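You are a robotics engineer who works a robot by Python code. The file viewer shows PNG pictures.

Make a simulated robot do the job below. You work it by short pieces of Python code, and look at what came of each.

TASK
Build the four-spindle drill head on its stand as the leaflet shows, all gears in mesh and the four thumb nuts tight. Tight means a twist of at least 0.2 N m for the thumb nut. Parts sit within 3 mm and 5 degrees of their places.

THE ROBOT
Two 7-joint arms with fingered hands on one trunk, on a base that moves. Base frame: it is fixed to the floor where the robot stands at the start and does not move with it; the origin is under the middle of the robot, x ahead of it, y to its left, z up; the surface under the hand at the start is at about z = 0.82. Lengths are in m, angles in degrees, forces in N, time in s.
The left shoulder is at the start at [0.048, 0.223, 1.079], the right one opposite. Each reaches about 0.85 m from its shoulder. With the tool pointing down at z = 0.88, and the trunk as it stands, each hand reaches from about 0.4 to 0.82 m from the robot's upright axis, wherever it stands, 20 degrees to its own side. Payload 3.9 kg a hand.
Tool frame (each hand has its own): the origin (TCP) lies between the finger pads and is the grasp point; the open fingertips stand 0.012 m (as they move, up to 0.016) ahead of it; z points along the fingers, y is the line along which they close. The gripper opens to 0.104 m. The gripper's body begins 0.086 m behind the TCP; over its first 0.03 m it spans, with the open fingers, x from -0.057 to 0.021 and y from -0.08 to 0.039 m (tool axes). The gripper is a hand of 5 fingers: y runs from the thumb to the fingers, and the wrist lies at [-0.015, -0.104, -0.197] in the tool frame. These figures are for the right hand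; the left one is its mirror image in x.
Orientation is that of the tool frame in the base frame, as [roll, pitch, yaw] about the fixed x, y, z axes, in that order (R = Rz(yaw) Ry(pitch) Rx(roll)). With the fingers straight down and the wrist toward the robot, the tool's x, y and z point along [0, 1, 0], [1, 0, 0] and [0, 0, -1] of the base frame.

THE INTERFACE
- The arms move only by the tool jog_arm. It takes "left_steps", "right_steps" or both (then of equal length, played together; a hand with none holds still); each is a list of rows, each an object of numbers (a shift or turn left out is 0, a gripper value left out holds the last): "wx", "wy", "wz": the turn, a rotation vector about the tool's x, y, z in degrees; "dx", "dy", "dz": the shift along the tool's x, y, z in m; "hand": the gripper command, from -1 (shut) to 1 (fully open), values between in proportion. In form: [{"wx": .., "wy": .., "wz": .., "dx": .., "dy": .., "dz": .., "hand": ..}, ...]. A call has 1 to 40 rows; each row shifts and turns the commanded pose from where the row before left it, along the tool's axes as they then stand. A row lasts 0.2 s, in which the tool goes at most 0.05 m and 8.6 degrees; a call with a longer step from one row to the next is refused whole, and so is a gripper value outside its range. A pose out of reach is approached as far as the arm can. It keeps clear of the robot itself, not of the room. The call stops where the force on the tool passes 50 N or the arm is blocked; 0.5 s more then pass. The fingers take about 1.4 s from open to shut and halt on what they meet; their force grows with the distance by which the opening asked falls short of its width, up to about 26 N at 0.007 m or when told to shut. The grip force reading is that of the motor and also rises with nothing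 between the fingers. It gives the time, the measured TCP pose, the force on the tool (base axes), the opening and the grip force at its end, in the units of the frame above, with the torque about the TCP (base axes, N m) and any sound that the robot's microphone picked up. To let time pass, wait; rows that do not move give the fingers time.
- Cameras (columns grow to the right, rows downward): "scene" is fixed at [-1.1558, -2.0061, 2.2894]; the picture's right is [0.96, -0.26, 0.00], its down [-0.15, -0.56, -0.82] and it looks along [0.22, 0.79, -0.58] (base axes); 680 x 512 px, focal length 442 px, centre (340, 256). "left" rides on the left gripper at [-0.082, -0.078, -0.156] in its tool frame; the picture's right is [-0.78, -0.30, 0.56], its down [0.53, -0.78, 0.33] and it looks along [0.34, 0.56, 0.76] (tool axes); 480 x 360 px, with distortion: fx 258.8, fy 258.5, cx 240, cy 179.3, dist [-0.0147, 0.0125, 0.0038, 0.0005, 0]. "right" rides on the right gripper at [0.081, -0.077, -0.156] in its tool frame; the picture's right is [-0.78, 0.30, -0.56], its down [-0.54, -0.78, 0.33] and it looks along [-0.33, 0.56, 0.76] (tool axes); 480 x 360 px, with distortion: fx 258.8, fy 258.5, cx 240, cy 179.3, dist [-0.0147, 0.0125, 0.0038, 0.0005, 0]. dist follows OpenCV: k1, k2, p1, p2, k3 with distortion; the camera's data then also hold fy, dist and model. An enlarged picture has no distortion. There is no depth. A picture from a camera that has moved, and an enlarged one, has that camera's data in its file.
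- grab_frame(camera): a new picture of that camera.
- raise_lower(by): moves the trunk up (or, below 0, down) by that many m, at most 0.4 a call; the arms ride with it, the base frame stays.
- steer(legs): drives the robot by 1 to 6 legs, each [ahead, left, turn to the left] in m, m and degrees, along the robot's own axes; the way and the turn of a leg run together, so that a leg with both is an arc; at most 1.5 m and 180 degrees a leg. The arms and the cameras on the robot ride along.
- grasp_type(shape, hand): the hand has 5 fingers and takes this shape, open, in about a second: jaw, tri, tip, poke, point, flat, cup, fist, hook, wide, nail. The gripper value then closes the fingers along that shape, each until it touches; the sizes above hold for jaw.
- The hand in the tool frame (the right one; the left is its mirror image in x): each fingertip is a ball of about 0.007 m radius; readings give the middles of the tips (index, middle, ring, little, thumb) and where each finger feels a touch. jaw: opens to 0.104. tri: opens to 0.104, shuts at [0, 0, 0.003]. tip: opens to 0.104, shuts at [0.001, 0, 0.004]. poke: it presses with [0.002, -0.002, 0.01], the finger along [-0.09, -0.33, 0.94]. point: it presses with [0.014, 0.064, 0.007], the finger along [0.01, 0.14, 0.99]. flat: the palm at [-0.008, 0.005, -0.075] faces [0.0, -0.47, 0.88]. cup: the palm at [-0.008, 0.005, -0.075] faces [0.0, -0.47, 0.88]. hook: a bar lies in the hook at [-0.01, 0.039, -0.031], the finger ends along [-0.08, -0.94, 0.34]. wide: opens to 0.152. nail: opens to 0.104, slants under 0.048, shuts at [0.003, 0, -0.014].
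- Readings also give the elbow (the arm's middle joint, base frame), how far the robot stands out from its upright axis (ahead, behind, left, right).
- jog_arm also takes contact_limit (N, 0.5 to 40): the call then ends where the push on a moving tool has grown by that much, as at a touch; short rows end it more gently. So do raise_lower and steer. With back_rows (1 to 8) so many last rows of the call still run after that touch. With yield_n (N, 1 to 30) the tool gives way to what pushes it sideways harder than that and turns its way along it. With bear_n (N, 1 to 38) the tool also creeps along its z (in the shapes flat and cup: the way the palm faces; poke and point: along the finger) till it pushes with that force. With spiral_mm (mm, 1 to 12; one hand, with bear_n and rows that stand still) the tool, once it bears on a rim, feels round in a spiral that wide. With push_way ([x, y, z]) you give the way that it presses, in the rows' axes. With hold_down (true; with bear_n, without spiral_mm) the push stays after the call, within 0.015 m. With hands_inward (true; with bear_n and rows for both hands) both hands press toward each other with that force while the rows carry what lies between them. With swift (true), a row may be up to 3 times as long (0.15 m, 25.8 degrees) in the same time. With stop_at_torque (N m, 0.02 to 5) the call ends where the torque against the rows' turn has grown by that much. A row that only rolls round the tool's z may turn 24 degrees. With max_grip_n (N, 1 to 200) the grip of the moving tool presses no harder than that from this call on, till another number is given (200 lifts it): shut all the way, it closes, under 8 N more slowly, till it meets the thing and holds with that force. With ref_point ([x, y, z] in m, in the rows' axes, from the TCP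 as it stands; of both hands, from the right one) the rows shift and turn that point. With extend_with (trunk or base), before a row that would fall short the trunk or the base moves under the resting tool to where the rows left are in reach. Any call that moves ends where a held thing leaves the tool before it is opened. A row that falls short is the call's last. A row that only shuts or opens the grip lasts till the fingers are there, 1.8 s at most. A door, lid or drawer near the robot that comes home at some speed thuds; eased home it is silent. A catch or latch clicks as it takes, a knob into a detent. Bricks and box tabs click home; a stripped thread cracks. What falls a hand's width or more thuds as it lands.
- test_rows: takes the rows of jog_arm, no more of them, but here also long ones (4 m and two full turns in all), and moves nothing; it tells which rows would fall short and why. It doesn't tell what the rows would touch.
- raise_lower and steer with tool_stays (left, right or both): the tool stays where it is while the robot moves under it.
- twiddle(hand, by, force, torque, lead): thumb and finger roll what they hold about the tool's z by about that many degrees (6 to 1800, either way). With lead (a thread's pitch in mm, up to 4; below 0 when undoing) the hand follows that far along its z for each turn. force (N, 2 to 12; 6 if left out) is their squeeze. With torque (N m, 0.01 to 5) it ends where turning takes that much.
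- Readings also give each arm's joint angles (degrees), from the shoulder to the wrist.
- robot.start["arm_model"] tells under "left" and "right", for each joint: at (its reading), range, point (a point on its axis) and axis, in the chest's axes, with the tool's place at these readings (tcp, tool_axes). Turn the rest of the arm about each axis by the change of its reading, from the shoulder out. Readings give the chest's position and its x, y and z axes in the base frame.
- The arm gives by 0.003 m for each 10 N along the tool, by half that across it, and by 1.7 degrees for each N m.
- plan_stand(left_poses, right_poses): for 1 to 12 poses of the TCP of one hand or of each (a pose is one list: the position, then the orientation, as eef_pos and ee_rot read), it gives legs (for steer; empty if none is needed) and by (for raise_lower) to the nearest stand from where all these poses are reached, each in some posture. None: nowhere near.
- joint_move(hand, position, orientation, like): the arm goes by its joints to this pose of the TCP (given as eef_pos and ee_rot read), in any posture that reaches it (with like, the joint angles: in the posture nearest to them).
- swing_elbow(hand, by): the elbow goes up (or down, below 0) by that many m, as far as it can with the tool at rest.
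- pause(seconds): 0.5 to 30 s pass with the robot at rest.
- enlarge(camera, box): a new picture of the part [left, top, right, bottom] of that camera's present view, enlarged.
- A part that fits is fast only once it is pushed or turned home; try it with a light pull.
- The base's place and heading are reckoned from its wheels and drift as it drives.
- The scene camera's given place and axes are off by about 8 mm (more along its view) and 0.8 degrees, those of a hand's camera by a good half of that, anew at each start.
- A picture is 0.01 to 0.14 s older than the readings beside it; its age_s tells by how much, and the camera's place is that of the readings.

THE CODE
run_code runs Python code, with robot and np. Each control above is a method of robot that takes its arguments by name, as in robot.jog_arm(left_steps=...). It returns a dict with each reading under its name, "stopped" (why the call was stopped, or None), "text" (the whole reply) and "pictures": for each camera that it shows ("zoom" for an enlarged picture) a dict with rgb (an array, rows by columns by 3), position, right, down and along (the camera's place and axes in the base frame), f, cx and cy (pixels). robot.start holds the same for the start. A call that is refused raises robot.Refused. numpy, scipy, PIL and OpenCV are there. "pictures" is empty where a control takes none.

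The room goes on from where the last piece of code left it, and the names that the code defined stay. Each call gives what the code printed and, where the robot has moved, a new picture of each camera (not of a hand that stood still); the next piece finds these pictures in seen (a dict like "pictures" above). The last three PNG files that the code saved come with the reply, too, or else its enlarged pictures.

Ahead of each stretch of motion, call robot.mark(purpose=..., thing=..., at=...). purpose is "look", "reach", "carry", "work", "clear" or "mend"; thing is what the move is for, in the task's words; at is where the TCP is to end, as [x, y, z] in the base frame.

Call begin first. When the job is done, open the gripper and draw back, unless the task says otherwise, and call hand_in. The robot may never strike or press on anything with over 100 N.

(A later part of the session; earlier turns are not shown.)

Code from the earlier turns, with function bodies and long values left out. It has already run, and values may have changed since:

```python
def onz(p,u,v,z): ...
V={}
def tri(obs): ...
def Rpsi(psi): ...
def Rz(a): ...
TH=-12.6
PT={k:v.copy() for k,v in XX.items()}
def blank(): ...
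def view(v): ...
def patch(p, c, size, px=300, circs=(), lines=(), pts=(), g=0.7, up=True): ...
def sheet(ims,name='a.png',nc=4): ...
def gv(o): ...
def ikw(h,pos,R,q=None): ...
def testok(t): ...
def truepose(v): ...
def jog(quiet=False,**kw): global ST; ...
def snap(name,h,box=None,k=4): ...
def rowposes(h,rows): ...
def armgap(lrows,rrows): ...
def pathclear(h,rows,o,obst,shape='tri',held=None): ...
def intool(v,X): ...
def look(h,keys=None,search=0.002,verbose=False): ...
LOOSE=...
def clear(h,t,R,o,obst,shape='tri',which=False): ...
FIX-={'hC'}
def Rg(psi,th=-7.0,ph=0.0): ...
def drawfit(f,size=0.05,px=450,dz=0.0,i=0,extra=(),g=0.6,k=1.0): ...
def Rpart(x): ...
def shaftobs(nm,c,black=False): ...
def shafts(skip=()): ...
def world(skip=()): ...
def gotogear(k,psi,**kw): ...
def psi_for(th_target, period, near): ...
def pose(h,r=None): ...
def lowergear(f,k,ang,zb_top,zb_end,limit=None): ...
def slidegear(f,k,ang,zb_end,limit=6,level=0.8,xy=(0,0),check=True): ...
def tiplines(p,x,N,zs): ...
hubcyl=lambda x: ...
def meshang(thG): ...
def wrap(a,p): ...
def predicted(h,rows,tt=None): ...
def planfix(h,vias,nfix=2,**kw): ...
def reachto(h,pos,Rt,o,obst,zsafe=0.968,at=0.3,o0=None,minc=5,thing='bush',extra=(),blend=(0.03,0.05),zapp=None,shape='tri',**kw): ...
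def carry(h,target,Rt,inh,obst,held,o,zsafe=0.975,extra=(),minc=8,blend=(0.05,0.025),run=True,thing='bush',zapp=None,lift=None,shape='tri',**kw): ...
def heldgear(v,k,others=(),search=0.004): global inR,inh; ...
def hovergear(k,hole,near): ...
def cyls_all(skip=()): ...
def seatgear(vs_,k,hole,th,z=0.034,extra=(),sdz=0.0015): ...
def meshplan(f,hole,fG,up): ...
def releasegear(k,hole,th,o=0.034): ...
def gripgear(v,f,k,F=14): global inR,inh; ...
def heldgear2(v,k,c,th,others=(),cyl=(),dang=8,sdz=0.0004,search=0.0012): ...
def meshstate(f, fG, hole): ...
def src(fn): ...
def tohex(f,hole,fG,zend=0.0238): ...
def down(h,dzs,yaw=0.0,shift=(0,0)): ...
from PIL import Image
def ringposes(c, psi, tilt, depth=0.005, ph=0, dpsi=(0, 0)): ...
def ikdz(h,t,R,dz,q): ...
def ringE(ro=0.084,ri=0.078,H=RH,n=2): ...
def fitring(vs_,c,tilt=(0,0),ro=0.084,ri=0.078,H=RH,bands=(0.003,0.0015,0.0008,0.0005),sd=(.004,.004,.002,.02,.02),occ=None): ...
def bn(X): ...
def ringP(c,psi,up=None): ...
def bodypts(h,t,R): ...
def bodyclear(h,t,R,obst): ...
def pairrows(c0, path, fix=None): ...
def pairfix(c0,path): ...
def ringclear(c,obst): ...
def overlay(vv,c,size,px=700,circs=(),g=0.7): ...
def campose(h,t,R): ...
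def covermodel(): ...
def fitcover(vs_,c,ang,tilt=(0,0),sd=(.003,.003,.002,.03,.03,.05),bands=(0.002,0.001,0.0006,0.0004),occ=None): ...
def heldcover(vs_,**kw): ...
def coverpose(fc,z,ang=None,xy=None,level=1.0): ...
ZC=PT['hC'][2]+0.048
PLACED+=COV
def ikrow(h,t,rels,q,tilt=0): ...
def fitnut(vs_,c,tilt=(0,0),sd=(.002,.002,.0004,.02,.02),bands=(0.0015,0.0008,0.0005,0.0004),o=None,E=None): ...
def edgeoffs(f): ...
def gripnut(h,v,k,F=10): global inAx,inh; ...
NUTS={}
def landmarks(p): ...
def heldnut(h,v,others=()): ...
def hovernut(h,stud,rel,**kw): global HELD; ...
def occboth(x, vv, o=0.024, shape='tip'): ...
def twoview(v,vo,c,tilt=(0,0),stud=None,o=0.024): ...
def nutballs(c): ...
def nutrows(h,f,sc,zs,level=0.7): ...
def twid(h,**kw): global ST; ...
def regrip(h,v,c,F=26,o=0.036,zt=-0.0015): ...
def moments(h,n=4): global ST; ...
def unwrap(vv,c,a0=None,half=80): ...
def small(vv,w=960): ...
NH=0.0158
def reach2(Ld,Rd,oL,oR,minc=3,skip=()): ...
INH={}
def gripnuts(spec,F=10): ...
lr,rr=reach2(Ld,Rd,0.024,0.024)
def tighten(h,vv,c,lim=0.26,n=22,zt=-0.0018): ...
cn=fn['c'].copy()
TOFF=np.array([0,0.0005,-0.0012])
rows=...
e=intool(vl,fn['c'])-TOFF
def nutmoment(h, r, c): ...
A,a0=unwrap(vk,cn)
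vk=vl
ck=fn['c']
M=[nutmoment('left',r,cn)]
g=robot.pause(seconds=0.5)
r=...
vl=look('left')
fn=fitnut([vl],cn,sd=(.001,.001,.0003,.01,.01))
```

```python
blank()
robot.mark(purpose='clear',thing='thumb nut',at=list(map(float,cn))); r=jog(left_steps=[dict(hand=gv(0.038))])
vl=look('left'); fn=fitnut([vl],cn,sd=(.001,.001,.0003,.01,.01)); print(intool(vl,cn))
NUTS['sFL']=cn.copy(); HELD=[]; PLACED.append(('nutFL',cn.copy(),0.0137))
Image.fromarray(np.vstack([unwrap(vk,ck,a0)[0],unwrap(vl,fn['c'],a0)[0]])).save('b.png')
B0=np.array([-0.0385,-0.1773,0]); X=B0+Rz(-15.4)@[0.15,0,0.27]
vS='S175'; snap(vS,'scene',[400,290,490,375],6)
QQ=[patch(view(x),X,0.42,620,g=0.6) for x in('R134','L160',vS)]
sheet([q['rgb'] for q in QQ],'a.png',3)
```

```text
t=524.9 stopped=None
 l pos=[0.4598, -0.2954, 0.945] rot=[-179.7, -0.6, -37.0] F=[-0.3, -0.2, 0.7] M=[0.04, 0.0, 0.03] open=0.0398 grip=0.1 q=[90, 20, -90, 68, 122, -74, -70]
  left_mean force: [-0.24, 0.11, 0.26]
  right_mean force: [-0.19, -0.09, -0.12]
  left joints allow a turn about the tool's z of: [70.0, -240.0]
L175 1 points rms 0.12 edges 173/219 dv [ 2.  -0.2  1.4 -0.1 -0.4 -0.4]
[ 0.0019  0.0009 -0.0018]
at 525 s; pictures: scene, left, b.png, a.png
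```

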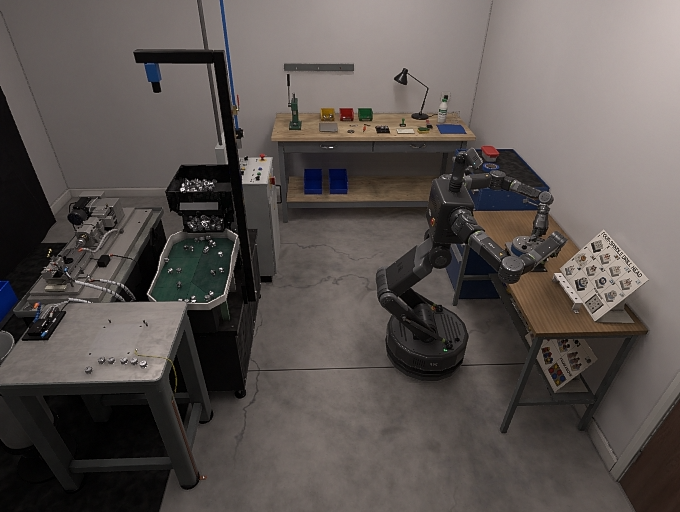

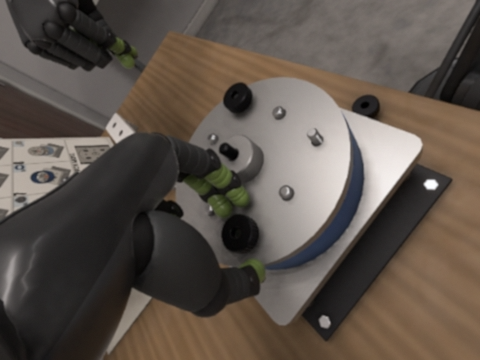

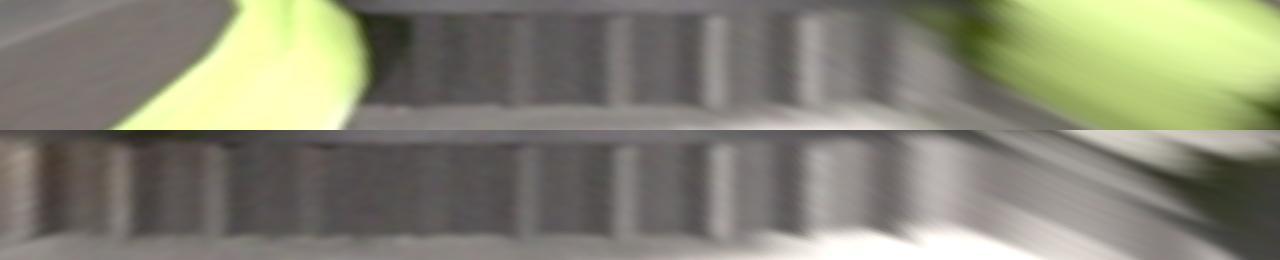

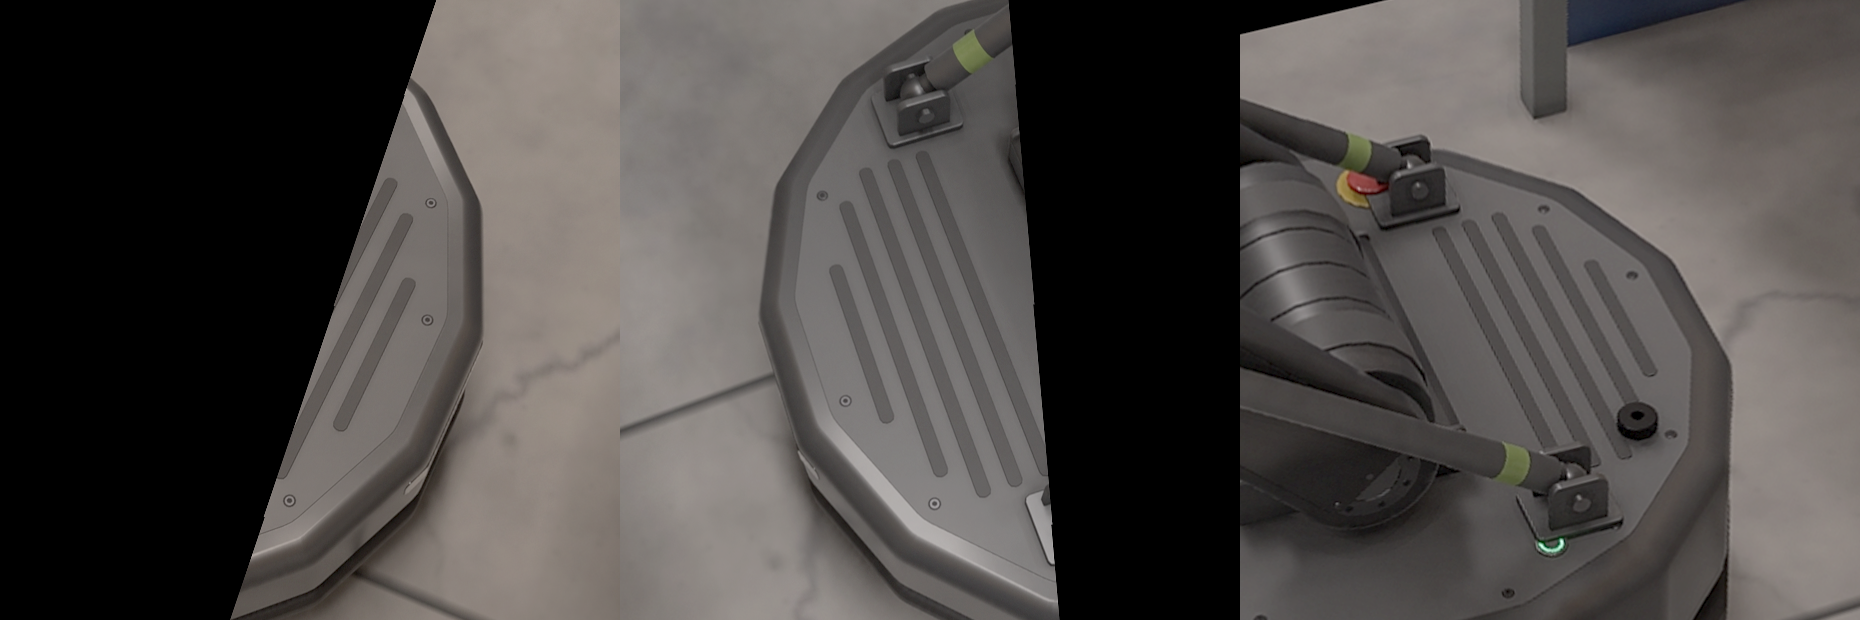

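```python
blank()
def rb(X): return Rz(15.4)@(np.array(X)-B0)
UV={'A':[(431,203),(315,503),(303,209)],'B':[(427,320),(225,401),(392,275)],'C':[(289,500),(202,196),(431,435)]}; SCR={}
for k,u in UV.items():
    X,e=tri([(QQ[0],u[0]),(QQ[1],u[1])]); SCR[k]=X; print(k,X,rb(X),e,'scene off',onz(QQ[2],*u[2],X[2])-X)
zb=np.mean([x[2] for x in SCR.values()]); off=onz(QQ[2],*UV['C'][2],zb)-np.r_[SCR['C'][:2],zb]
NF=onz(QQ[2],397,415,zb+0.0158)-off; print('fallen nut top',NF,rb(NF))
for nm,uv in(('bracket far top left',(303,446)),('bracket near',(300,540)),('bracket near r',(380,527))): print(nm,rb(onz(QQ[2],*uv,zb+(0.03 if 'top' in nm else 0))-off))
for rel in(0,45,90,135,180,-90,-45):
    for tilt in(0,):
        pz=[*map(float,NF),180.0,0.0,float(wrap(90-15.4+rel,360))]
        try: t_=robot.plan_stand(right_poses=[pz]); print(rel,t_['text'][:300].replace('\n',' | '))
        except Exception as ex: print(rel,ex)
```

```text
A [ 0.1758 -0.1094  0.2491] [0.1886 0.1224 0.2491] [0.0007 0.0007] scene off [-0.0002 -0.0011 -0.    ]
B [ 0.186  -0.2013  0.2484] [0.2229 0.0365 0.2484] [0.0002 0.0002] scene off [ 0.0005 -0.0006  0.    ]
C [ 0.1151 -0.3434  0.2485] [ 0.1922 -0.1194  0.2485] [0. 0.] scene off [-0.0004 -0.0017  0.    ]
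fallen nut top [ 0.098  -0.3281  0.2644] [ 0.1717 -0.1091  0.2644]
bracket far top left [ 0.0983 -0.1294  0.2786]
bracket near [ 0.0775 -0.1819  0.2486]
bracket near r [ 0.1304 -0.1883  0.2486]
0 legs: [] | by: -0.2
45 legs: [] | by: -0.2
90 legs: [] | by: -0.2
135 legs: [] | by: -0.2
180 legs: [[0.075, 0.0, 0.0]] | by: -0.2
-90 legs: [[0.0, 0.075, 0.0]] | by: -0.2
-45 legs: [] | by: -0.2
at 525 s; pictures: scene, a.png
```

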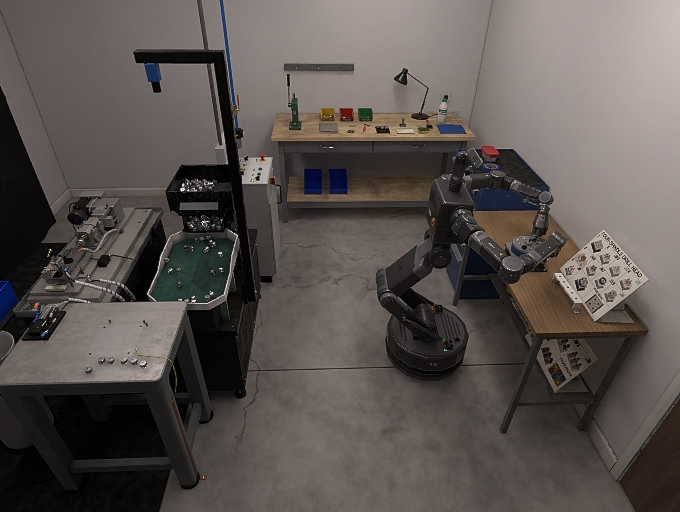

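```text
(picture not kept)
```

```python
blank()
for vv in('R161','R162','R165'):
    t,R=truepose(vv); q=fitnut([vv],t+R@INH['right'],sd=(.002,.002,.0005,.03,.03),o=0.024); print(vv,np.round(1000*intool(vv,q['c']),2),np.round(np.degrees(q['tilt']),1),q['good'],V[vv]['tips'][[0,4]].ravel())
for vv in('R136','R137','R139','R141'):
    t,R=truepose(vv); q=fitnut([vv],t+R@INH['right'],sd=(.002,.002,.0005,.03,.03),o=0.024); print(vv,np.round(1000*intool(vv,q['c']),2),q['good'],V[vv]['tips'][[0,4]].ravel())
W_=world(['nut0'])
for rel in(60,70,80,90):
    o=[]
    for ph in(0,-15,-20,-25,-30,15,20,25,30):
        R=Rg(TH+rel,0,ph); a=ikw('right',PT['nut0'],R,[80,70,-90,120,110,-40,-30]); o.append('%d: %.0f (%.0f/%.0f)'%(ph,1000*clear('right',PT['nut0'],R,0.04,W_,'tip'),a[1]*1000,a[2]))
    print(rel,' | '.join(o))
for rel in(-60,-70,-80,-90):
    R=Rg(TH+rel,0,0); a=ikw('right',PT['nut0'],R,[102,17,-110,104,68,-98,134]); print(rel,clear('right',PT['nut0'],R,0.04,W_,'tip',which=True),np.round(a[0]),a[1:])
```

```text
R161 [ 0.54 -0.83 -1.58] [ 0.2 -0.9] (134, 148) [ 0.0007  0.0159  0.0041  0.0001 -0.0197  0.0032]
R162 [ 0.37 -0.54 -1.43] [ 0.6 -0.9] (136, 150) [ 0.0007  0.0159  0.0041  0.0001 -0.0197  0.0032]
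R165 [ 1.   -0.27 -1.42] [ 0.6 -0.7] (139, 154) [ 0.0007  0.0159  0.0041  0.0006 -0.0196  0.0029]
R136 [ 0.55 -0.42 -1.47] (131, 152) [ 0.0014  0.0175  0.0041  0.0003 -0.0204  0.0034]
R137 [ 0.41 -0.33 -1.44] (123, 152) [ 0.0014  0.0175  0.0041  0.0003 -0.0204  0.0034]
R139 [ 0.36 -0.3  -1.5 ] (122, 152) [ 0.0014  0.0175  0.0041  0.0003 -0.0204  0.0034]
R141 [ 0.24 -0.25 -1.62] (121, 151) [ 0.0014  0.0175  0.0041 -0.0002 -0.0182  0.0034]
60 0: -19 (0/20) | -15: -4 (0/14) | -20: 0 (0/12) | -25: 4 (0/11) | -30: 9 (0/11) | 15: -38 (0/28) | 20: -43 (0/31) | 25: -47 (0/34) | 30: -51 (0/38)
70 0: -18 (0/23) | -15: -4 (0/15) | -20: 1 (0/13) | -25: 5 (0/11) | -30: 10 (0/10) | 15: -39 (0/32) | 20: -44 (0/36) | 25: -50 (0/40) | 30: -55 (0/44)
80 0: -15 (0/26) | -15: -3 (0/17) | -20: 1 (0/15) | -25: 6 (0/13) | -30: 11 (0/11) | 15: -36 (0/37) | 20: -42 (0/41) | 25: -48 (0/45) | 30: -53 (0/43)
90 0: -14 (0/30) | -15: -2 (0/20) | -20: 3 (0/17) | -25: 8 (0/15) | -30: 13 (0/13) | 15: -31 (0/42) | 20: -37 (0/44) | 25: -43 (0/41) | 30: -50 (0/38)
-60 (np.float64(0.0008), 'plate', array([ 0.002,  0.04 , -0.036])) [  91.    2. -114.  110.   72. -104.  168.] (np.float64(4.3162450299428893e-16), np.float64(4.1911014742179304))
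-70 (np.float64(0.0067), 'plate', array([ 0.002,  0.04 , -0.036])) [  91.    1. -114.  106.   78. -104.  172.] (np.float64(0.01290087140144442), np.float64(0.0))
-80 (np.float64(0.0131), 'plate', array([ 0.002,  0.038, -0.042])) [  95.   -2. -117.  102.   88.  -99.  172.] (np.float64(0.047197061282131414), np.float64(0.0))
-90 (np.float64(0.0163), 'plate', array([ 0.002, -0.04 , -0.055])) [ 110.  -13. -132.   98.  109.  -81.  172.] (np.float64(0.059341966422229074), np.float64(0.0))
at 525 s; pictures: a.png
```

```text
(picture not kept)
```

```python
blank()
v=look('right'); vl=look('left')
tr,Rr_=pose('right'); tl_,Rl_=pose('left')
Rn=Rg(TH+86,0,-27); print('tool z',Rn[:,2],'bench',bn(Rn[:,2]))
def pinchat(top,R): return top-[0,0,0.005]-R@[0.0003,0,0.0037]     # tips 5 mm under the nut's top
gR=pinchat(PT['nut0']+[0,0,0.0005],Rn)-0.002*Rn[:,2]
hl=np.array([0.372,-0.03,0.975])
Ld=dict(vias=[([tl_[0],tl_[1],0.995],None),([hl[0]+0.02,hl[1]-0.08,0.995],Rg(TH-84,-9)),(hl,Rg(TH-74,-12))],blend=[0.02,0.06])
Rd=dict(vias=[(gR-0.10*Rn[:,2]+Rz(TH)@[0,-0.02,0],Rn),(gR,None)],blend=0.05,opening=0.04,at=0.0)
lr,rr=reach2(Ld,Rd,0.039,0.04,minc=2,skip=['nut0'])
print(robot.test_rows(right_steps=rr)['text'])
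```

```text
R176 1 points rms 0.14 edges 290/303 dv [ 0.2  1.4 -0.6  0.1 -0.5  0.5]
L177 1 points rms 0.13 edges 171/216 dv [ 2.  -0.2  1.4 -0.1 -0.4 -0.4]
tool z [ 0.4351 -0.1297 -0.891 ] bench [ 0.4529 -0.0317 -0.891 ]
left drift [ 0.4 -0.1 -0.2]
right drift [ 0.3 -0.4  0.1]
12 right hand would fall short: row 8 (row 8: joint 4 at its end (1 is at the shoulder); short by 0.01 m and 1.0 degrees; another posture of the arm reaches the last pose; with extend_with the robot looks for a place from which the rows are in reach)
left fingertips at the last pose, as now bent (base frame): [[0.364, -0.057, 0.977], [0.382, -0.056, 0.978], [0.395, -0.01, 1.03], [0.406, -0.008, 1.035], [0.371, -0.005, 0.967]]
right fingertips at the last pose, as now bent (base frame): [[0.28, -0.3, 0.834], [0.268, -0.29, 0.891], [0.278, -0.296, 0.905], [0.285, -0.299, 0.914], [0.29, -0.289, 0.839]] 
 [  5   6  20  38  50  57  72  96 124 152 173 182] 
 [110  95  73  52  40  37  40  53  46  30  18  12] 
 [186 172 164 168 172 176 177 177 183 198 210 214]
body 0.04279386525609085
Traceback (most recent call last):
  File "code203", line 10, in <module>
    lr,rr=reach2(Ld,Rd,0.039,0.04,minc=2,skip=['nut0'])
          ~~~~~~^^^^^^^^^^^^^^^^^^^^^^^^^^^^^^^^^^^^^^^
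  File "code187", line 14, in reach2
    assert testok(tt) and pl.min()>=minc and pr.min()>=minc and ag.min()>15 and bc>0.01
           ^^^^^^^^^^^^^^^^^^^^^^^^^^^^^^^^^^^^^^^^^^^^^^^^^^^^^^^^^^^^^^^^^^^^^^^^^^^^
AssertionError
at 525 s; pictures: scene, a.png
```

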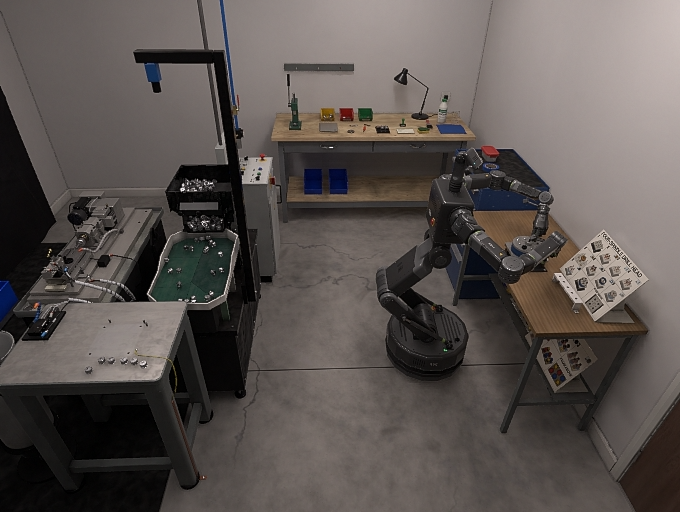

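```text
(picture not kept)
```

```python
blank()
Rn=Rg(TH+88,0,-25); gR=pinchat(PT['nut0']+[0,0,0.0005],Rn)-0.002*Rn[:,2]
Ld=dict(vias=[([tl_[0],tl_[1],0.995],None),([hl[0]+0.02,hl[1]-0.08,0.995],Rg(TH-84,-9)),(hl,Rg(TH-74,-12))],blend=[0.02,0.06])
Rd=dict(vias=[(gR+Rz(TH)@[0.0,-0.13,0.085],Rg(TH+80,0,-18)),(gR+Rz(TH)@[-0.010,-0.002,0.036],Rn),(gR,None)],blend=[0.05,0.018],opening=0.04,at=0.0)
lr,rr=reach2(Ld,Rd,0.039,0.04,minc=2)
robot.mark(purpose='reach',thing='thumb nut',at=list(map(float,gR)))
r=jog(left_steps=lr,right_steps=rr)
v=look('right'); vl=look('left')
q=fitnut([v],PT['nut0'],sd=(.003,.003,.001,.003,.003),bands=(0.003,0.0015,0.0008,0.0005)); print(q['c'],q['good'],intool(v,q['c']))
sheet([drawfit(q,0.12,700,0.01,g=0.5),patch(view(vl),PT['nut0']+[0.02,0,0.04],0.18,700,g=0.6)['rgb']],'a.png',2)
```

```text
left drift [ 0.4 -0.3 -0.2]
right drift [-0.1 -0.3  0.3]
11 True 
 [  5   6  22  40  54  63  86 116 147 171 182] 
 [110  96  76  58  37  31  30  23  19   7   6] 
 [187 176 179 193 203 201 194 189 193 209 215]
body 0.03790131456007941
t=528.2 stopped=None
 l pos=[0.3711, -0.0326, 0.9757] rot=[167.8, -0.1, 3.4] F=[0.0, 0.7, 0.2] M=[0.02, -0.02, 0.03] open=0.0398 grip=0.1 q=[87, 86, -88, 122, 123, -50, -50]
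 r pos=[0.286, -0.2932, 0.8362] rot=[180.0, 24.8, 165.3] F=[0.5, -0.3, -0.6] M=[0.0, -0.03, 0.0] open=0.0391 grip=0.1 q=[51, 42, -77, 130, 39, -56, -12]
  left joints allow a turn about the tool's z of: [170.0, -60.0]
  right joints allow a turn about the tool's z of: [120.0, -240.0]
R178 0 points rms 0.00 edges 1/2 dv [-0.  0. -0.  0.  0.  0.]
L179 0 points rms 0.00 edges 295/326 dv [-0.3 -0.3  0.3 -0.   0.3 -0.9]
[ 0.29   -0.2953  0.8362] (127, 162) [-0.0023 -0.0012  0.0011]
at 528 s; pictures: scene, right, left, a.png
```

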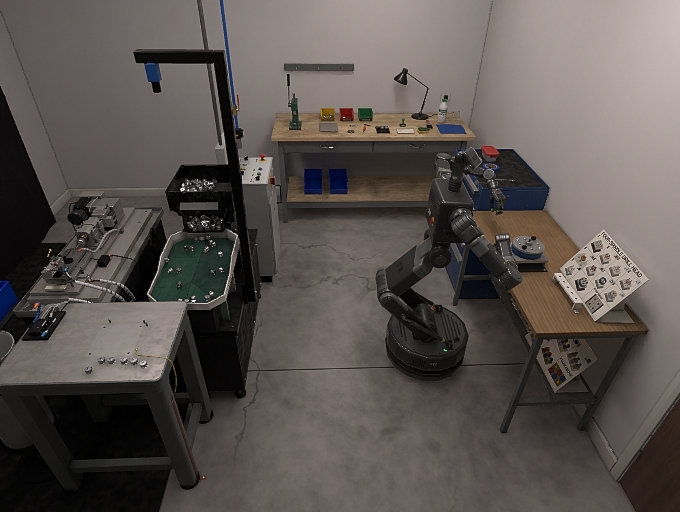

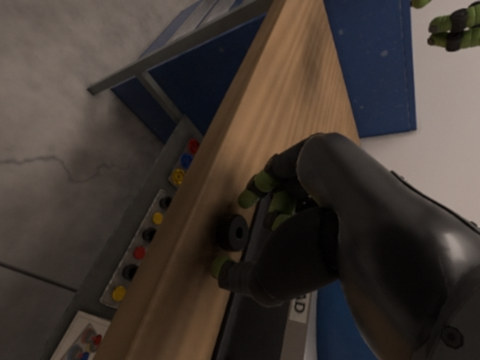

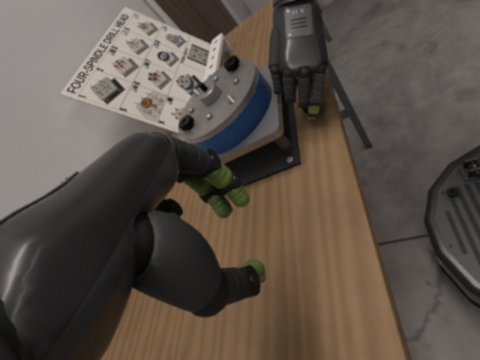

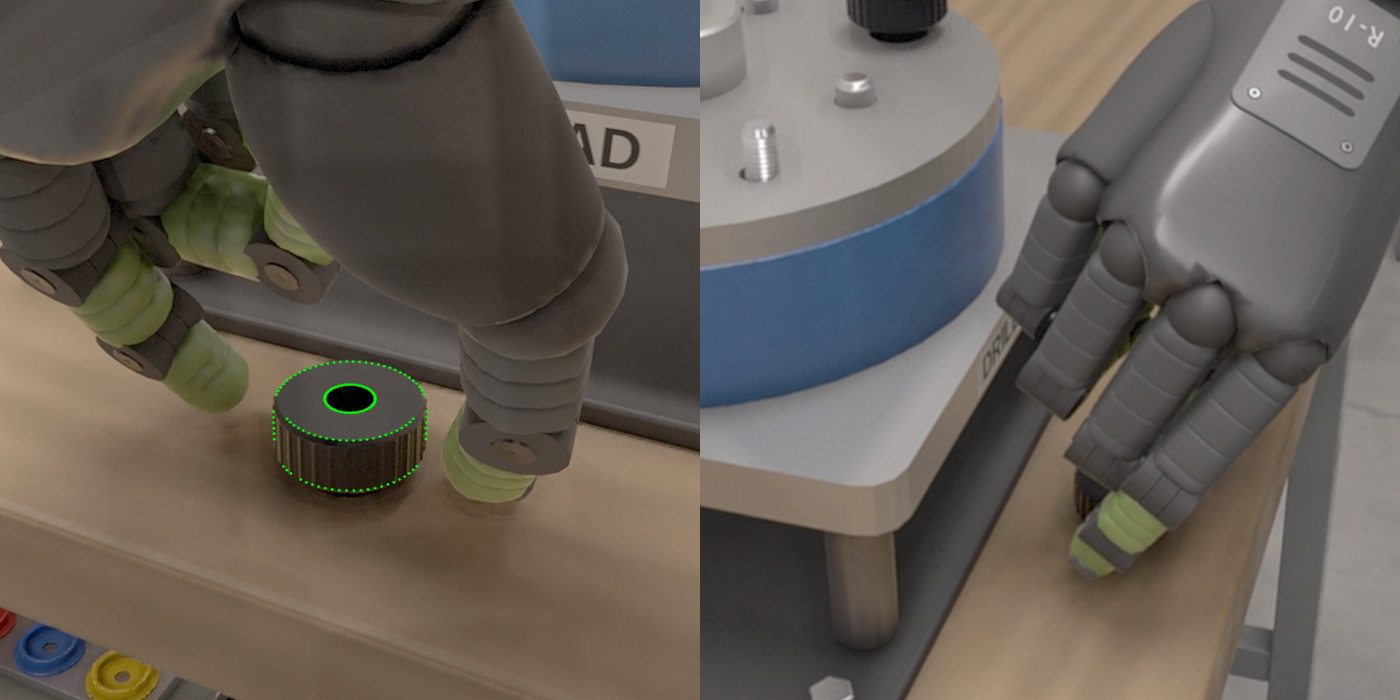

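```python
blank()
e=intool(v,q['c']-[0,0,0.005])+np.array([0.0003,-0.0003,-0.0006])-[0.0003,-0.0002,0.0037]; print(e)
r=jog(right_steps=[dict(dx=float(e[0]),dy=float(e[1]),dz=float(e[2]),hand=gv(0.034)),dict(hand=-1)],max_grip_n=8); print(np.array(r['right_fingertips'])[[0,4]])
FIX.discard('nut0'); LOOSE.pop('nut0')
v=look('right'); f=fitnut([v],q['c'],sd=(.002,.002,.0008,.02,.02),o=0.024); inh=intool(v,f['c']); inAx=truepose(v)[1].T@[0,0,1.]
print(f['c'],np.degrees(f['tilt']),f['good'],'head centre in hand',intool(v,f['c']-[0,0,0.005]))
t,R=pose('right'); R2=Rz(-18)@R; tg=PT['sNL']+[0,0,NH+0.005]-R2@inh
vias=[(t+Rz(TH)@[0.004,0,0.075],None),(t+Rz(TH)@[0.018,0.008,0.148],Rz(-6)@R),([tg[0],tg[1],0.982],R2),(tg,None)]
rr=planfix('right',vias,blend=[0.03,0.04,0.015],vmax=0.035); tt=robot.test_rows(right_steps=rr); print(len(rr),testok(tt) or tt['text'])
print(pathclear('right',rr,0.024,world(),'tip'),pathclear('right',rr,0.024,world(),'tip',held=(0.016,0.016)),armgap(None,rr),[round(1000*bodyclear('right',*x,world())) for x in rowposes('right',rr)])
sheet([drawfit(f,0.08,600,0.0,g=0.5)],'a.png',1)
```

```text
[-0.0002 -0.0013  0.0014]
t=530.1 stopped=None
 r pos=[0.2872, -0.2947, 0.8349] rot=[-179.9, 24.8, 165.4] F=[0.4, -0.6, 0.3] M=[0.0, 0.01, 0.0] open=0.0242 grip=7.9 q=[51, 42, -77, 130, 39, -56, -12]
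  right_touch: [[0.0011, 0.0152, 0.0034], None, None, None, [-0.001, -0.0122, 0.0033]]
  right joints allow a turn about the tool's z of: [120.0, -240.0]
[[-0.0001  0.0187  0.0036]
 [ 0.0007 -0.0176  0.0038]]
R180 0 points rms 0.00 edges 0/1 dv [ 0. -0.  0. -0. -0. -0.]
[ 0.2917 -0.2948  0.8359] [-0.8126 -0.839 ] (126, 152) head centre in hand [0.0002 0.0015 0.0039]
drift [-0.1 -0.1  0.3]
10 True
[ 8 12 12 17 22 23 33 28 17 13] [ 8 12 12 11 13 11 27 21  8  3] [212 208 204 200 198 191 177 167 165 165] [36, 39, 51, 71, 95, 116, 119, 111, 97, 92]
at 530 s; pictures: scene, right, a.png
```

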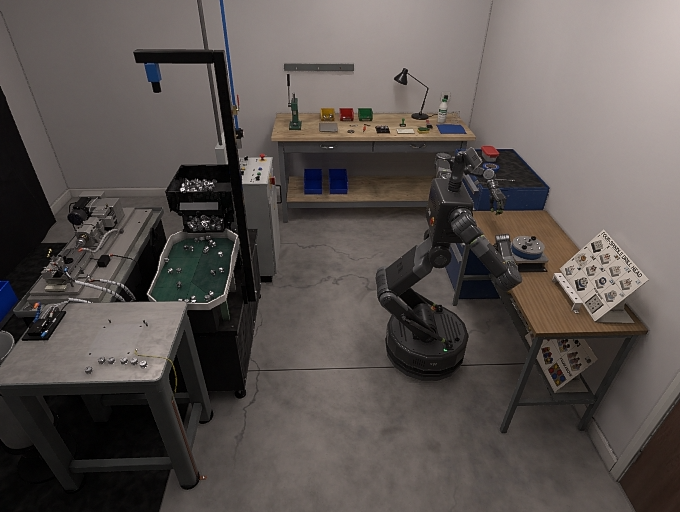

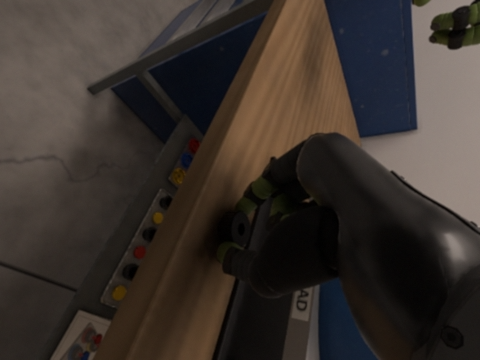

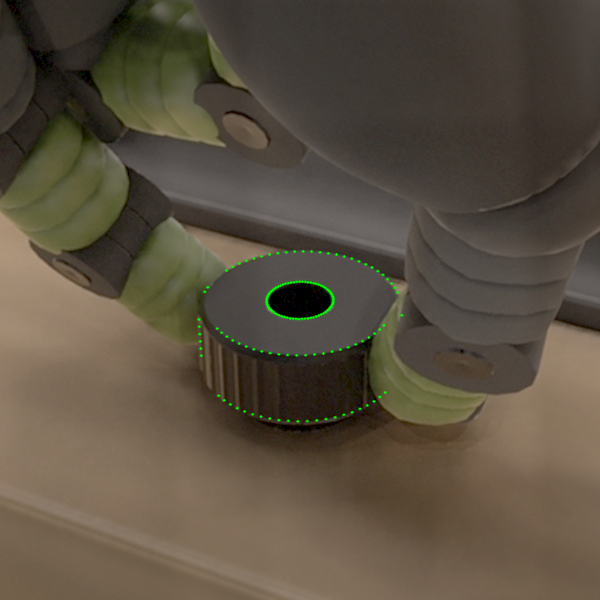

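```python
blank()
robot.mark(purpose='carry',thing='thumb nut',at=list(map(float,tg)))
r=jog(right_steps=rr)
HELD=[PT['sNL']+[0,0,NH+0.005]]
v=look('right'); vl=look('left'); f=heldnut('right',v); print('single',f['c']-NH*f['ax']-PT['sNL'])
f,s=twoview(v,vl,f['c'],f['tilt'],stud='sNL')
sheet([drawfit(f,0.06,600,-0.012,0,g=0.5,extra=[(s['c'],0.003),(s['c']-[0,0,0.012],0.004)]),drawfit(f,0.06,600,-0.012,1,g=0.5,extra=[(s['c'],0.003),(s['c']-[0,0,0.012],0.004)])],'a.png',2)
```

```text
t=532.5 stopped=None
 r pos=[0.3708, -0.2761, 0.9612] rot=[-179.8, 25.0, 147.5] F=[0.5, -0.6, -0.9] M=[0.04, 0.01, 0.01] open=0.0240 grip=8.5 q=[70, 27, -70, 123, 47, -78, 7]
  right_touch: [[0.0019, 0.0153, 0.0029], None, None, None, [-0.0015, -0.0125, 0.0031]]
  right joints allow a turn about the tool's z of: [90.0, -200.0]
R181 0 points rms 0.00 edges 175/199 dv [-0.5  1.1 -0.1  1.  -0.2  0.5]
L182 0 points rms 0.00 edges 230/252 dv [-0.3 -0.3  0.4 -0.1  0.3 -0.7]
nut [ 0.3727 -0.2769  0.9632] tilt [-0.9 -0.4] (142, 154) in hand [-0.0018  0.0015 -0.0007] was [-0.0019  0.0015 -0.0006]
single [-0.0022  0.0009  0.0039]
nut [ 0.3727 -0.2769  0.9631] [-1.2 -0.4] [(202, 289), (272, 325), (272, 328), (272, 327)] in hand [-0.0018  0.0016 -0.0007]
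stud [-0.0001 -0.0001  0.0002] (50, 73)  nut bottom - stud [-0.0021  0.001   0.0037]
at 533 s; pictures: scene, right, a.png
```

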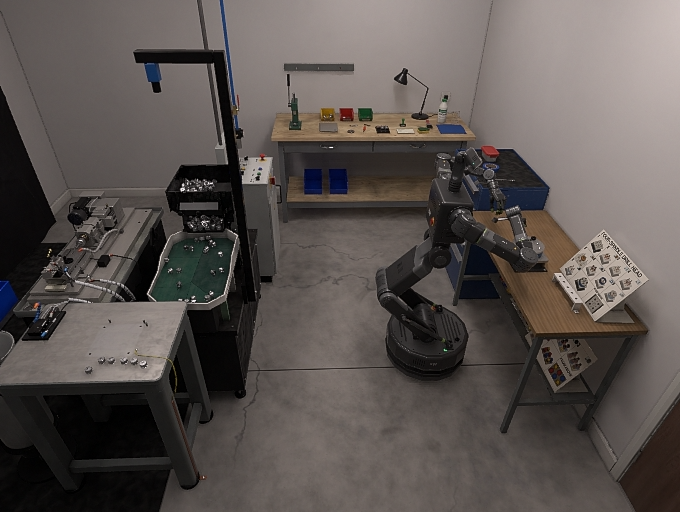

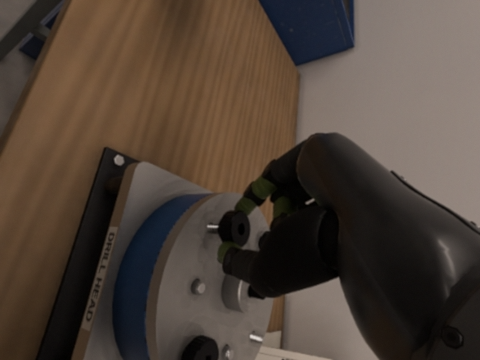

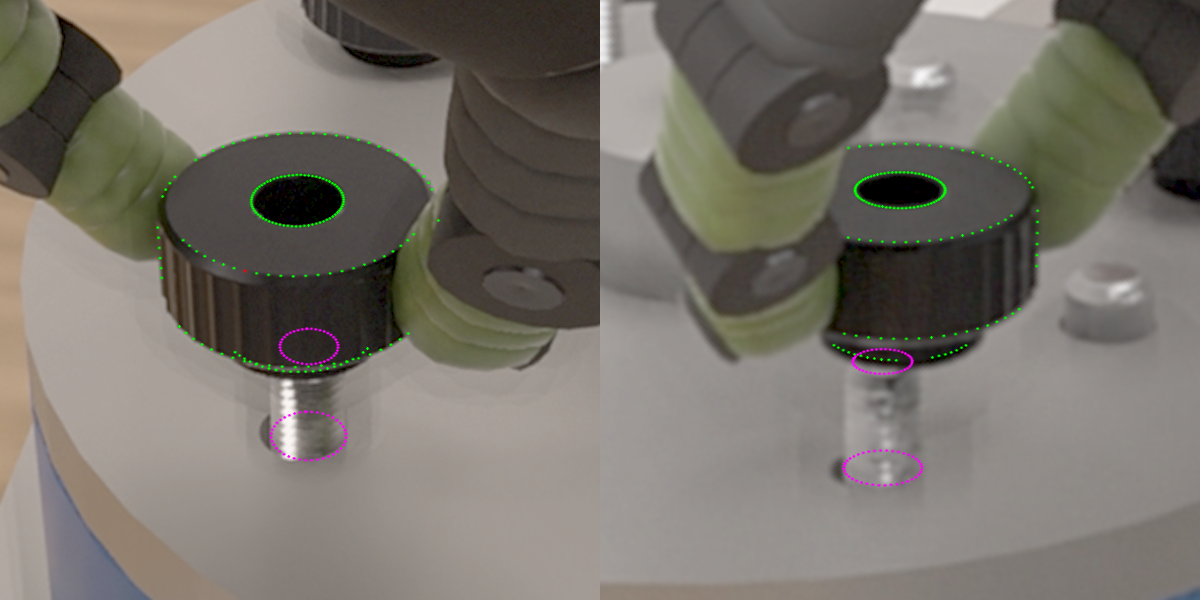

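```python
blank()
inh=intool(v,f['c'])
r=jog(right_steps=nutrows('right',f,s['c'],(0.003,0.002,0.0,-0.002,-0.004,-0.0055,-0.007,-0.0077)),contact_limit=3)
v=look('right'); vl=look('left'); t,R=truepose(v); HELD=[t+R@inh]
f=twoview(v,vl,t+R@inh); print('bottom - stud',f['c']-NH*f['ax']-s['c'])
sheet([drawfit(f,0.06,600,-0.012,0,g=0.5),drawfit(f,0.06,600,-0.012,1,g=0.5)],'a.png',2)
```

```text
t=534.6 stopped=None
 r pos=[0.3734, -0.2791, 0.9508] rot=[179.7, 24.4, 147.3] F=[0.1, -0.3, 1.5] M=[0.04, -0.05, -0.06] open=0.0239 grip=8.0 q=[69, 28, -70, 122, 46, -76, 7]
  right_touch: [[0.0009, 0.0147, 0.003], None, None, None, [-0.0012, -0.0124, 0.0033]]
  right joints allow a turn about the tool's z of: [70.0, -200.0]
R183 0 points rms 0.00 edges 167/190 dv [-1.1  1.5 -0.2  1.1 -0.   0.2]
L184 0 points rms 0.00 edges 215/238 dv [ 0.5  0.1 -0.2  1.  -0.1  0.9]
nut [ 0.3743 -0.2781  0.9528] [-0.2 -0.5] [(265, 315), (264, 322), (263, 325), (259, 324)] in hand [-0.0019  0.0014 -0.0013]
bottom - stud [-0.0004  0.0001 -0.0066]
at 535 s; pictures: scene, right, a.png
```

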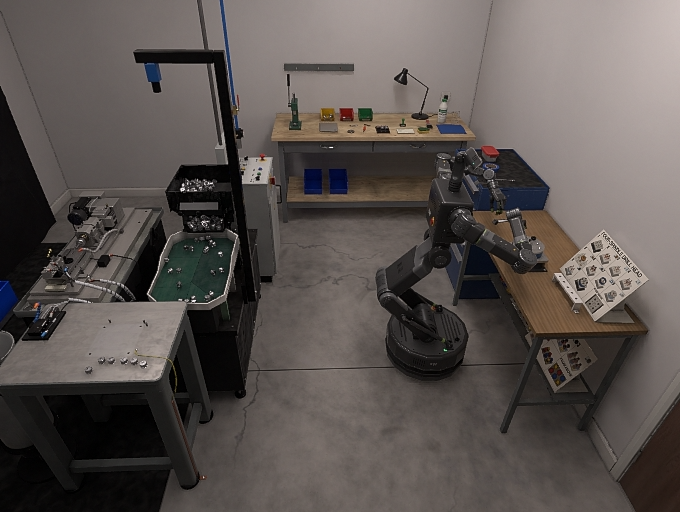

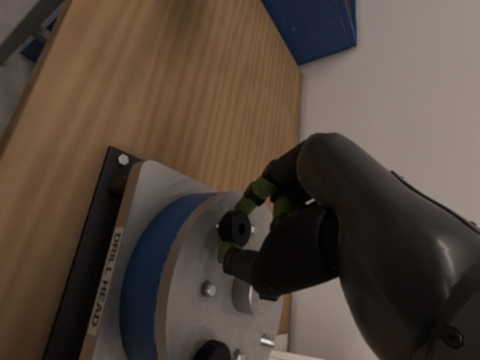

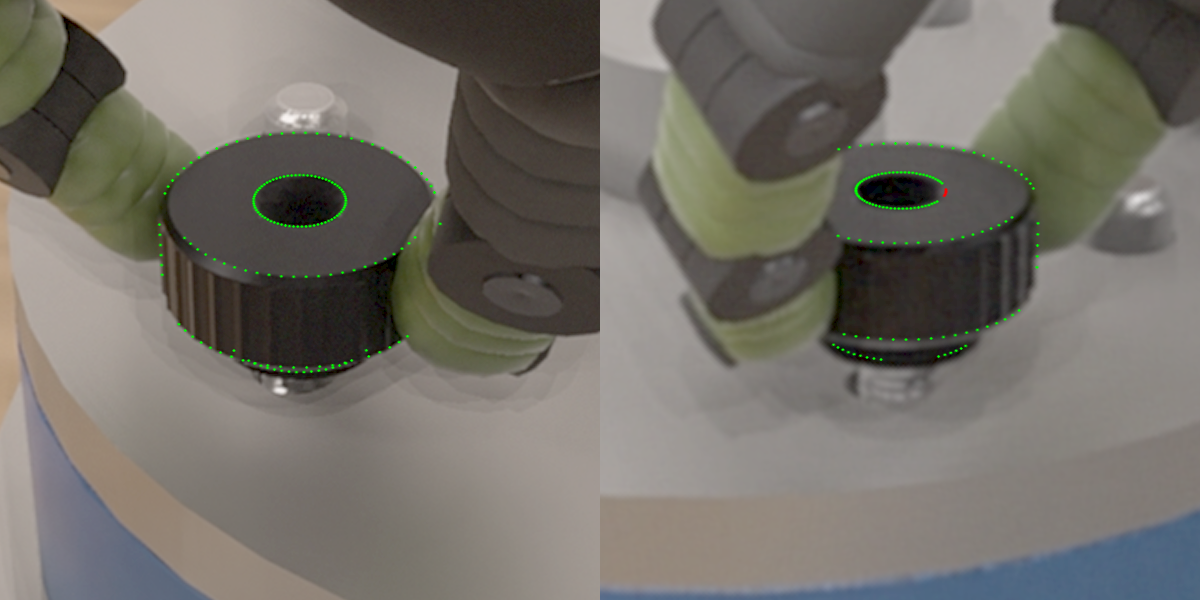

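```python
blank()
cn=np.r_[(f['c'][:2]+s['c'][:2])/2,f['c'][2]]; Ru=Rpsi(TH+62); tg=cn-Ru@[0.0003,-0.0003,-0.0012]
rr=planfix('right',[(tg,Ru)],nfix=1,n=5); rr=[dict(hand=gv(0.034))]+rr
print(pathclear('right',rr,0.034,world(['sNL']),'tip'),testok(robot.test_rows(right_steps=rr)))
robot.mark(purpose='reach',thing='thumb nut',at=list(map(float,tg)))
r=jog(right_steps=rr)
v=look('right'); vl=look('left'); f=twoview(v,vl,cn,o=0.034); print(f['c']-s['c'])
sheet([drawfit(f,0.07,600,-0.008,0,g=0.5),drawfit(f,0.07,600,-0.008,1,g=0.5)],'a.png',2)
```

```text
drift [-0.2 -0.1 -0.1]
[8 8 8 8 8 9] True
Traceback (most recent call last):
  File "code208", line 6, in <module>
    r=jog(right_steps=rr)
  File "code28", line 11, in jog
    r=robot.jog_arm(**kw); ST=r
Refused: row 4 steps farther than a row can; nothing moved
at 535 s; pictures: scene, a.png
```

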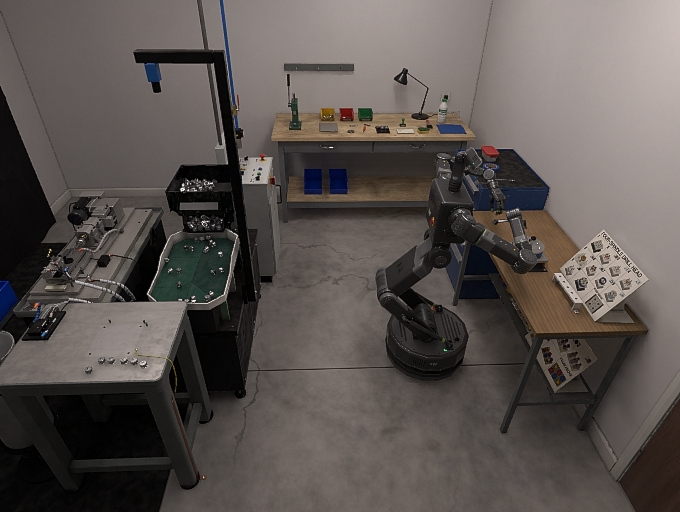

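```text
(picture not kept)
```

```python
blank()
rr=[dict(hand=gv(0.034))]+planfix('right',[(tg,Ru)],nfix=1)
r=jog(right_steps=rr)
v=look('right'); vl=look('left'); f=twoview(v,vl,cn,o=0.034); print(f['c']-s['c'])
sheet([drawfit(f,0.07,600,-0.008,0,g=0.5),drawfit(f,0.07,600,-0.008,1,g=0.5)],'a.png',2)
```

```text
drift [-0.2  0.1 -0.1]
t=537.1 stopped=None
 r pos=[0.3752, -0.2781, 0.9504] rot=[179.8, -0.5, 139.4] F=[0.0, -0.2, -1.6] M=[0.0, -0.02, 0.01] open=0.0361 grip=0.0 q=[67, 27, -62, 110, 67, -75, 9]
  right joints allow a turn about the tool's z of: [180.0, -180.0]
R185 0 points rms 0.00 edges 138/155 dv [-1.   0.9 -1.   0.4  0.8  0.3]
L186 0 points rms 0.00 edges 184/238 dv [ 0.5  0.3 -0.2  0.6 -0.4  0.8]
nut [ 0.3747 -0.2783  0.9527] [-0.2  0.1] [(180, 346), (219, 332), (279, 358), (217, 351)] in hand [ 0.0005  0.0001 -0.0017]
[-0.0001 -0.0001  0.0091]
at 537 s; pictures: scene, right, a.png
```

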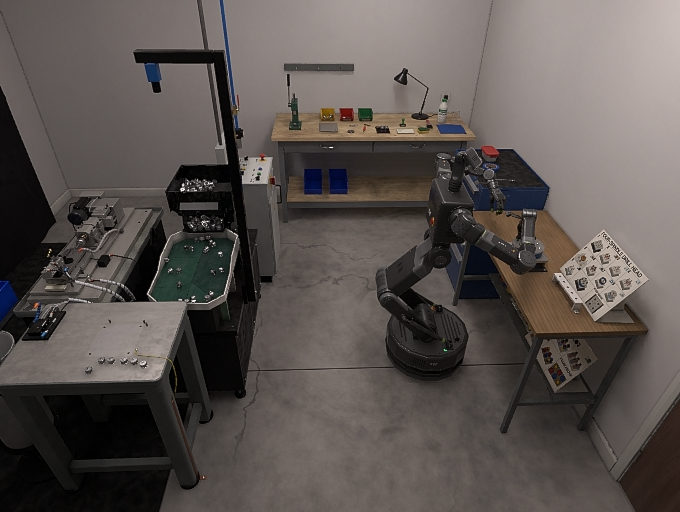

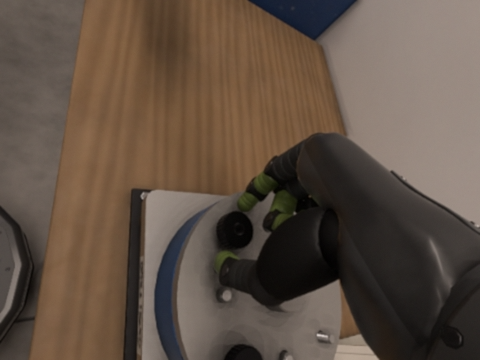

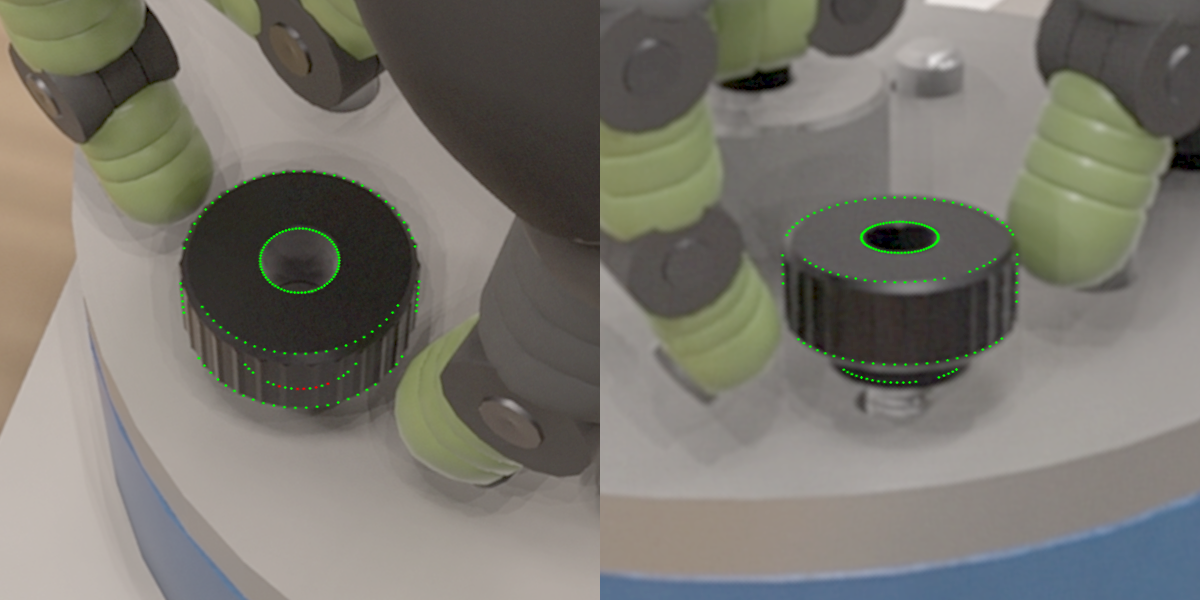

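```python
blank()
robot.mark(purpose='work',thing='thumb nut',at=list(map(float,np.r_[PT['sNL'][:2],ZC+0.0143])))
r=twid('right',by=1500,force=7,torque=0.1,lead=1.25)
v=look('right'); vl=look('left')
f=twoview(v,vl,np.r_[f['c'][:2],max(0.9473,0.9527-r['fingers rolled']/1106*0.0051)],o=r['right_opening']); print('top - cover',f['c'][2]-ZC, f['c'][:2]-s['c'][:2]); HELD=[f['c']]
sheet([drawfit(f,0.06,600,-0.012,0,g=0.5),drawfit(f,0.06,600,-0.012,1,g=0.5)],'a.png',2)
```

```text
t=615.8 stopped=the twist at the wrist rose to the torque asked for
 r pos=[0.3753, -0.278, 0.948] rot=[179.9, -0.7, 95.3] F=[-0.1, -0.2, 0.9] M=[0.0, -0.02, 0.0] open=0.0323 grip=0.1 q=[65, 20, -65, 118, 39, -96, 59]
  left_mean force: [-0.18, 0.0, -0.11]
  right_mean force: [0.2, -0.29, -0.18]
  fingers rolled: 1286.0
  strokes: 32
R187 0 points rms 0.00 edges 94/127 dv [-0.1 -0.3 -0.2  0.3 -0.1 -0.5]
L188 0 points rms 0.00 edges 198/233 dv [ 0.6  0.2 -0.3  0.8 -0.3  0.7]
nut [ 0.3744 -0.2783  0.9476] [ 0.1 -0.2] [(242, 328), (286, 356), (286, 354), (280, 359)] in hand [-0.0007 -0.0006  0.0007]
top - cover 0.0160988400404527 [-0.0004 -0.    ]
at 616 s; pictures: scene, right, a.png
```

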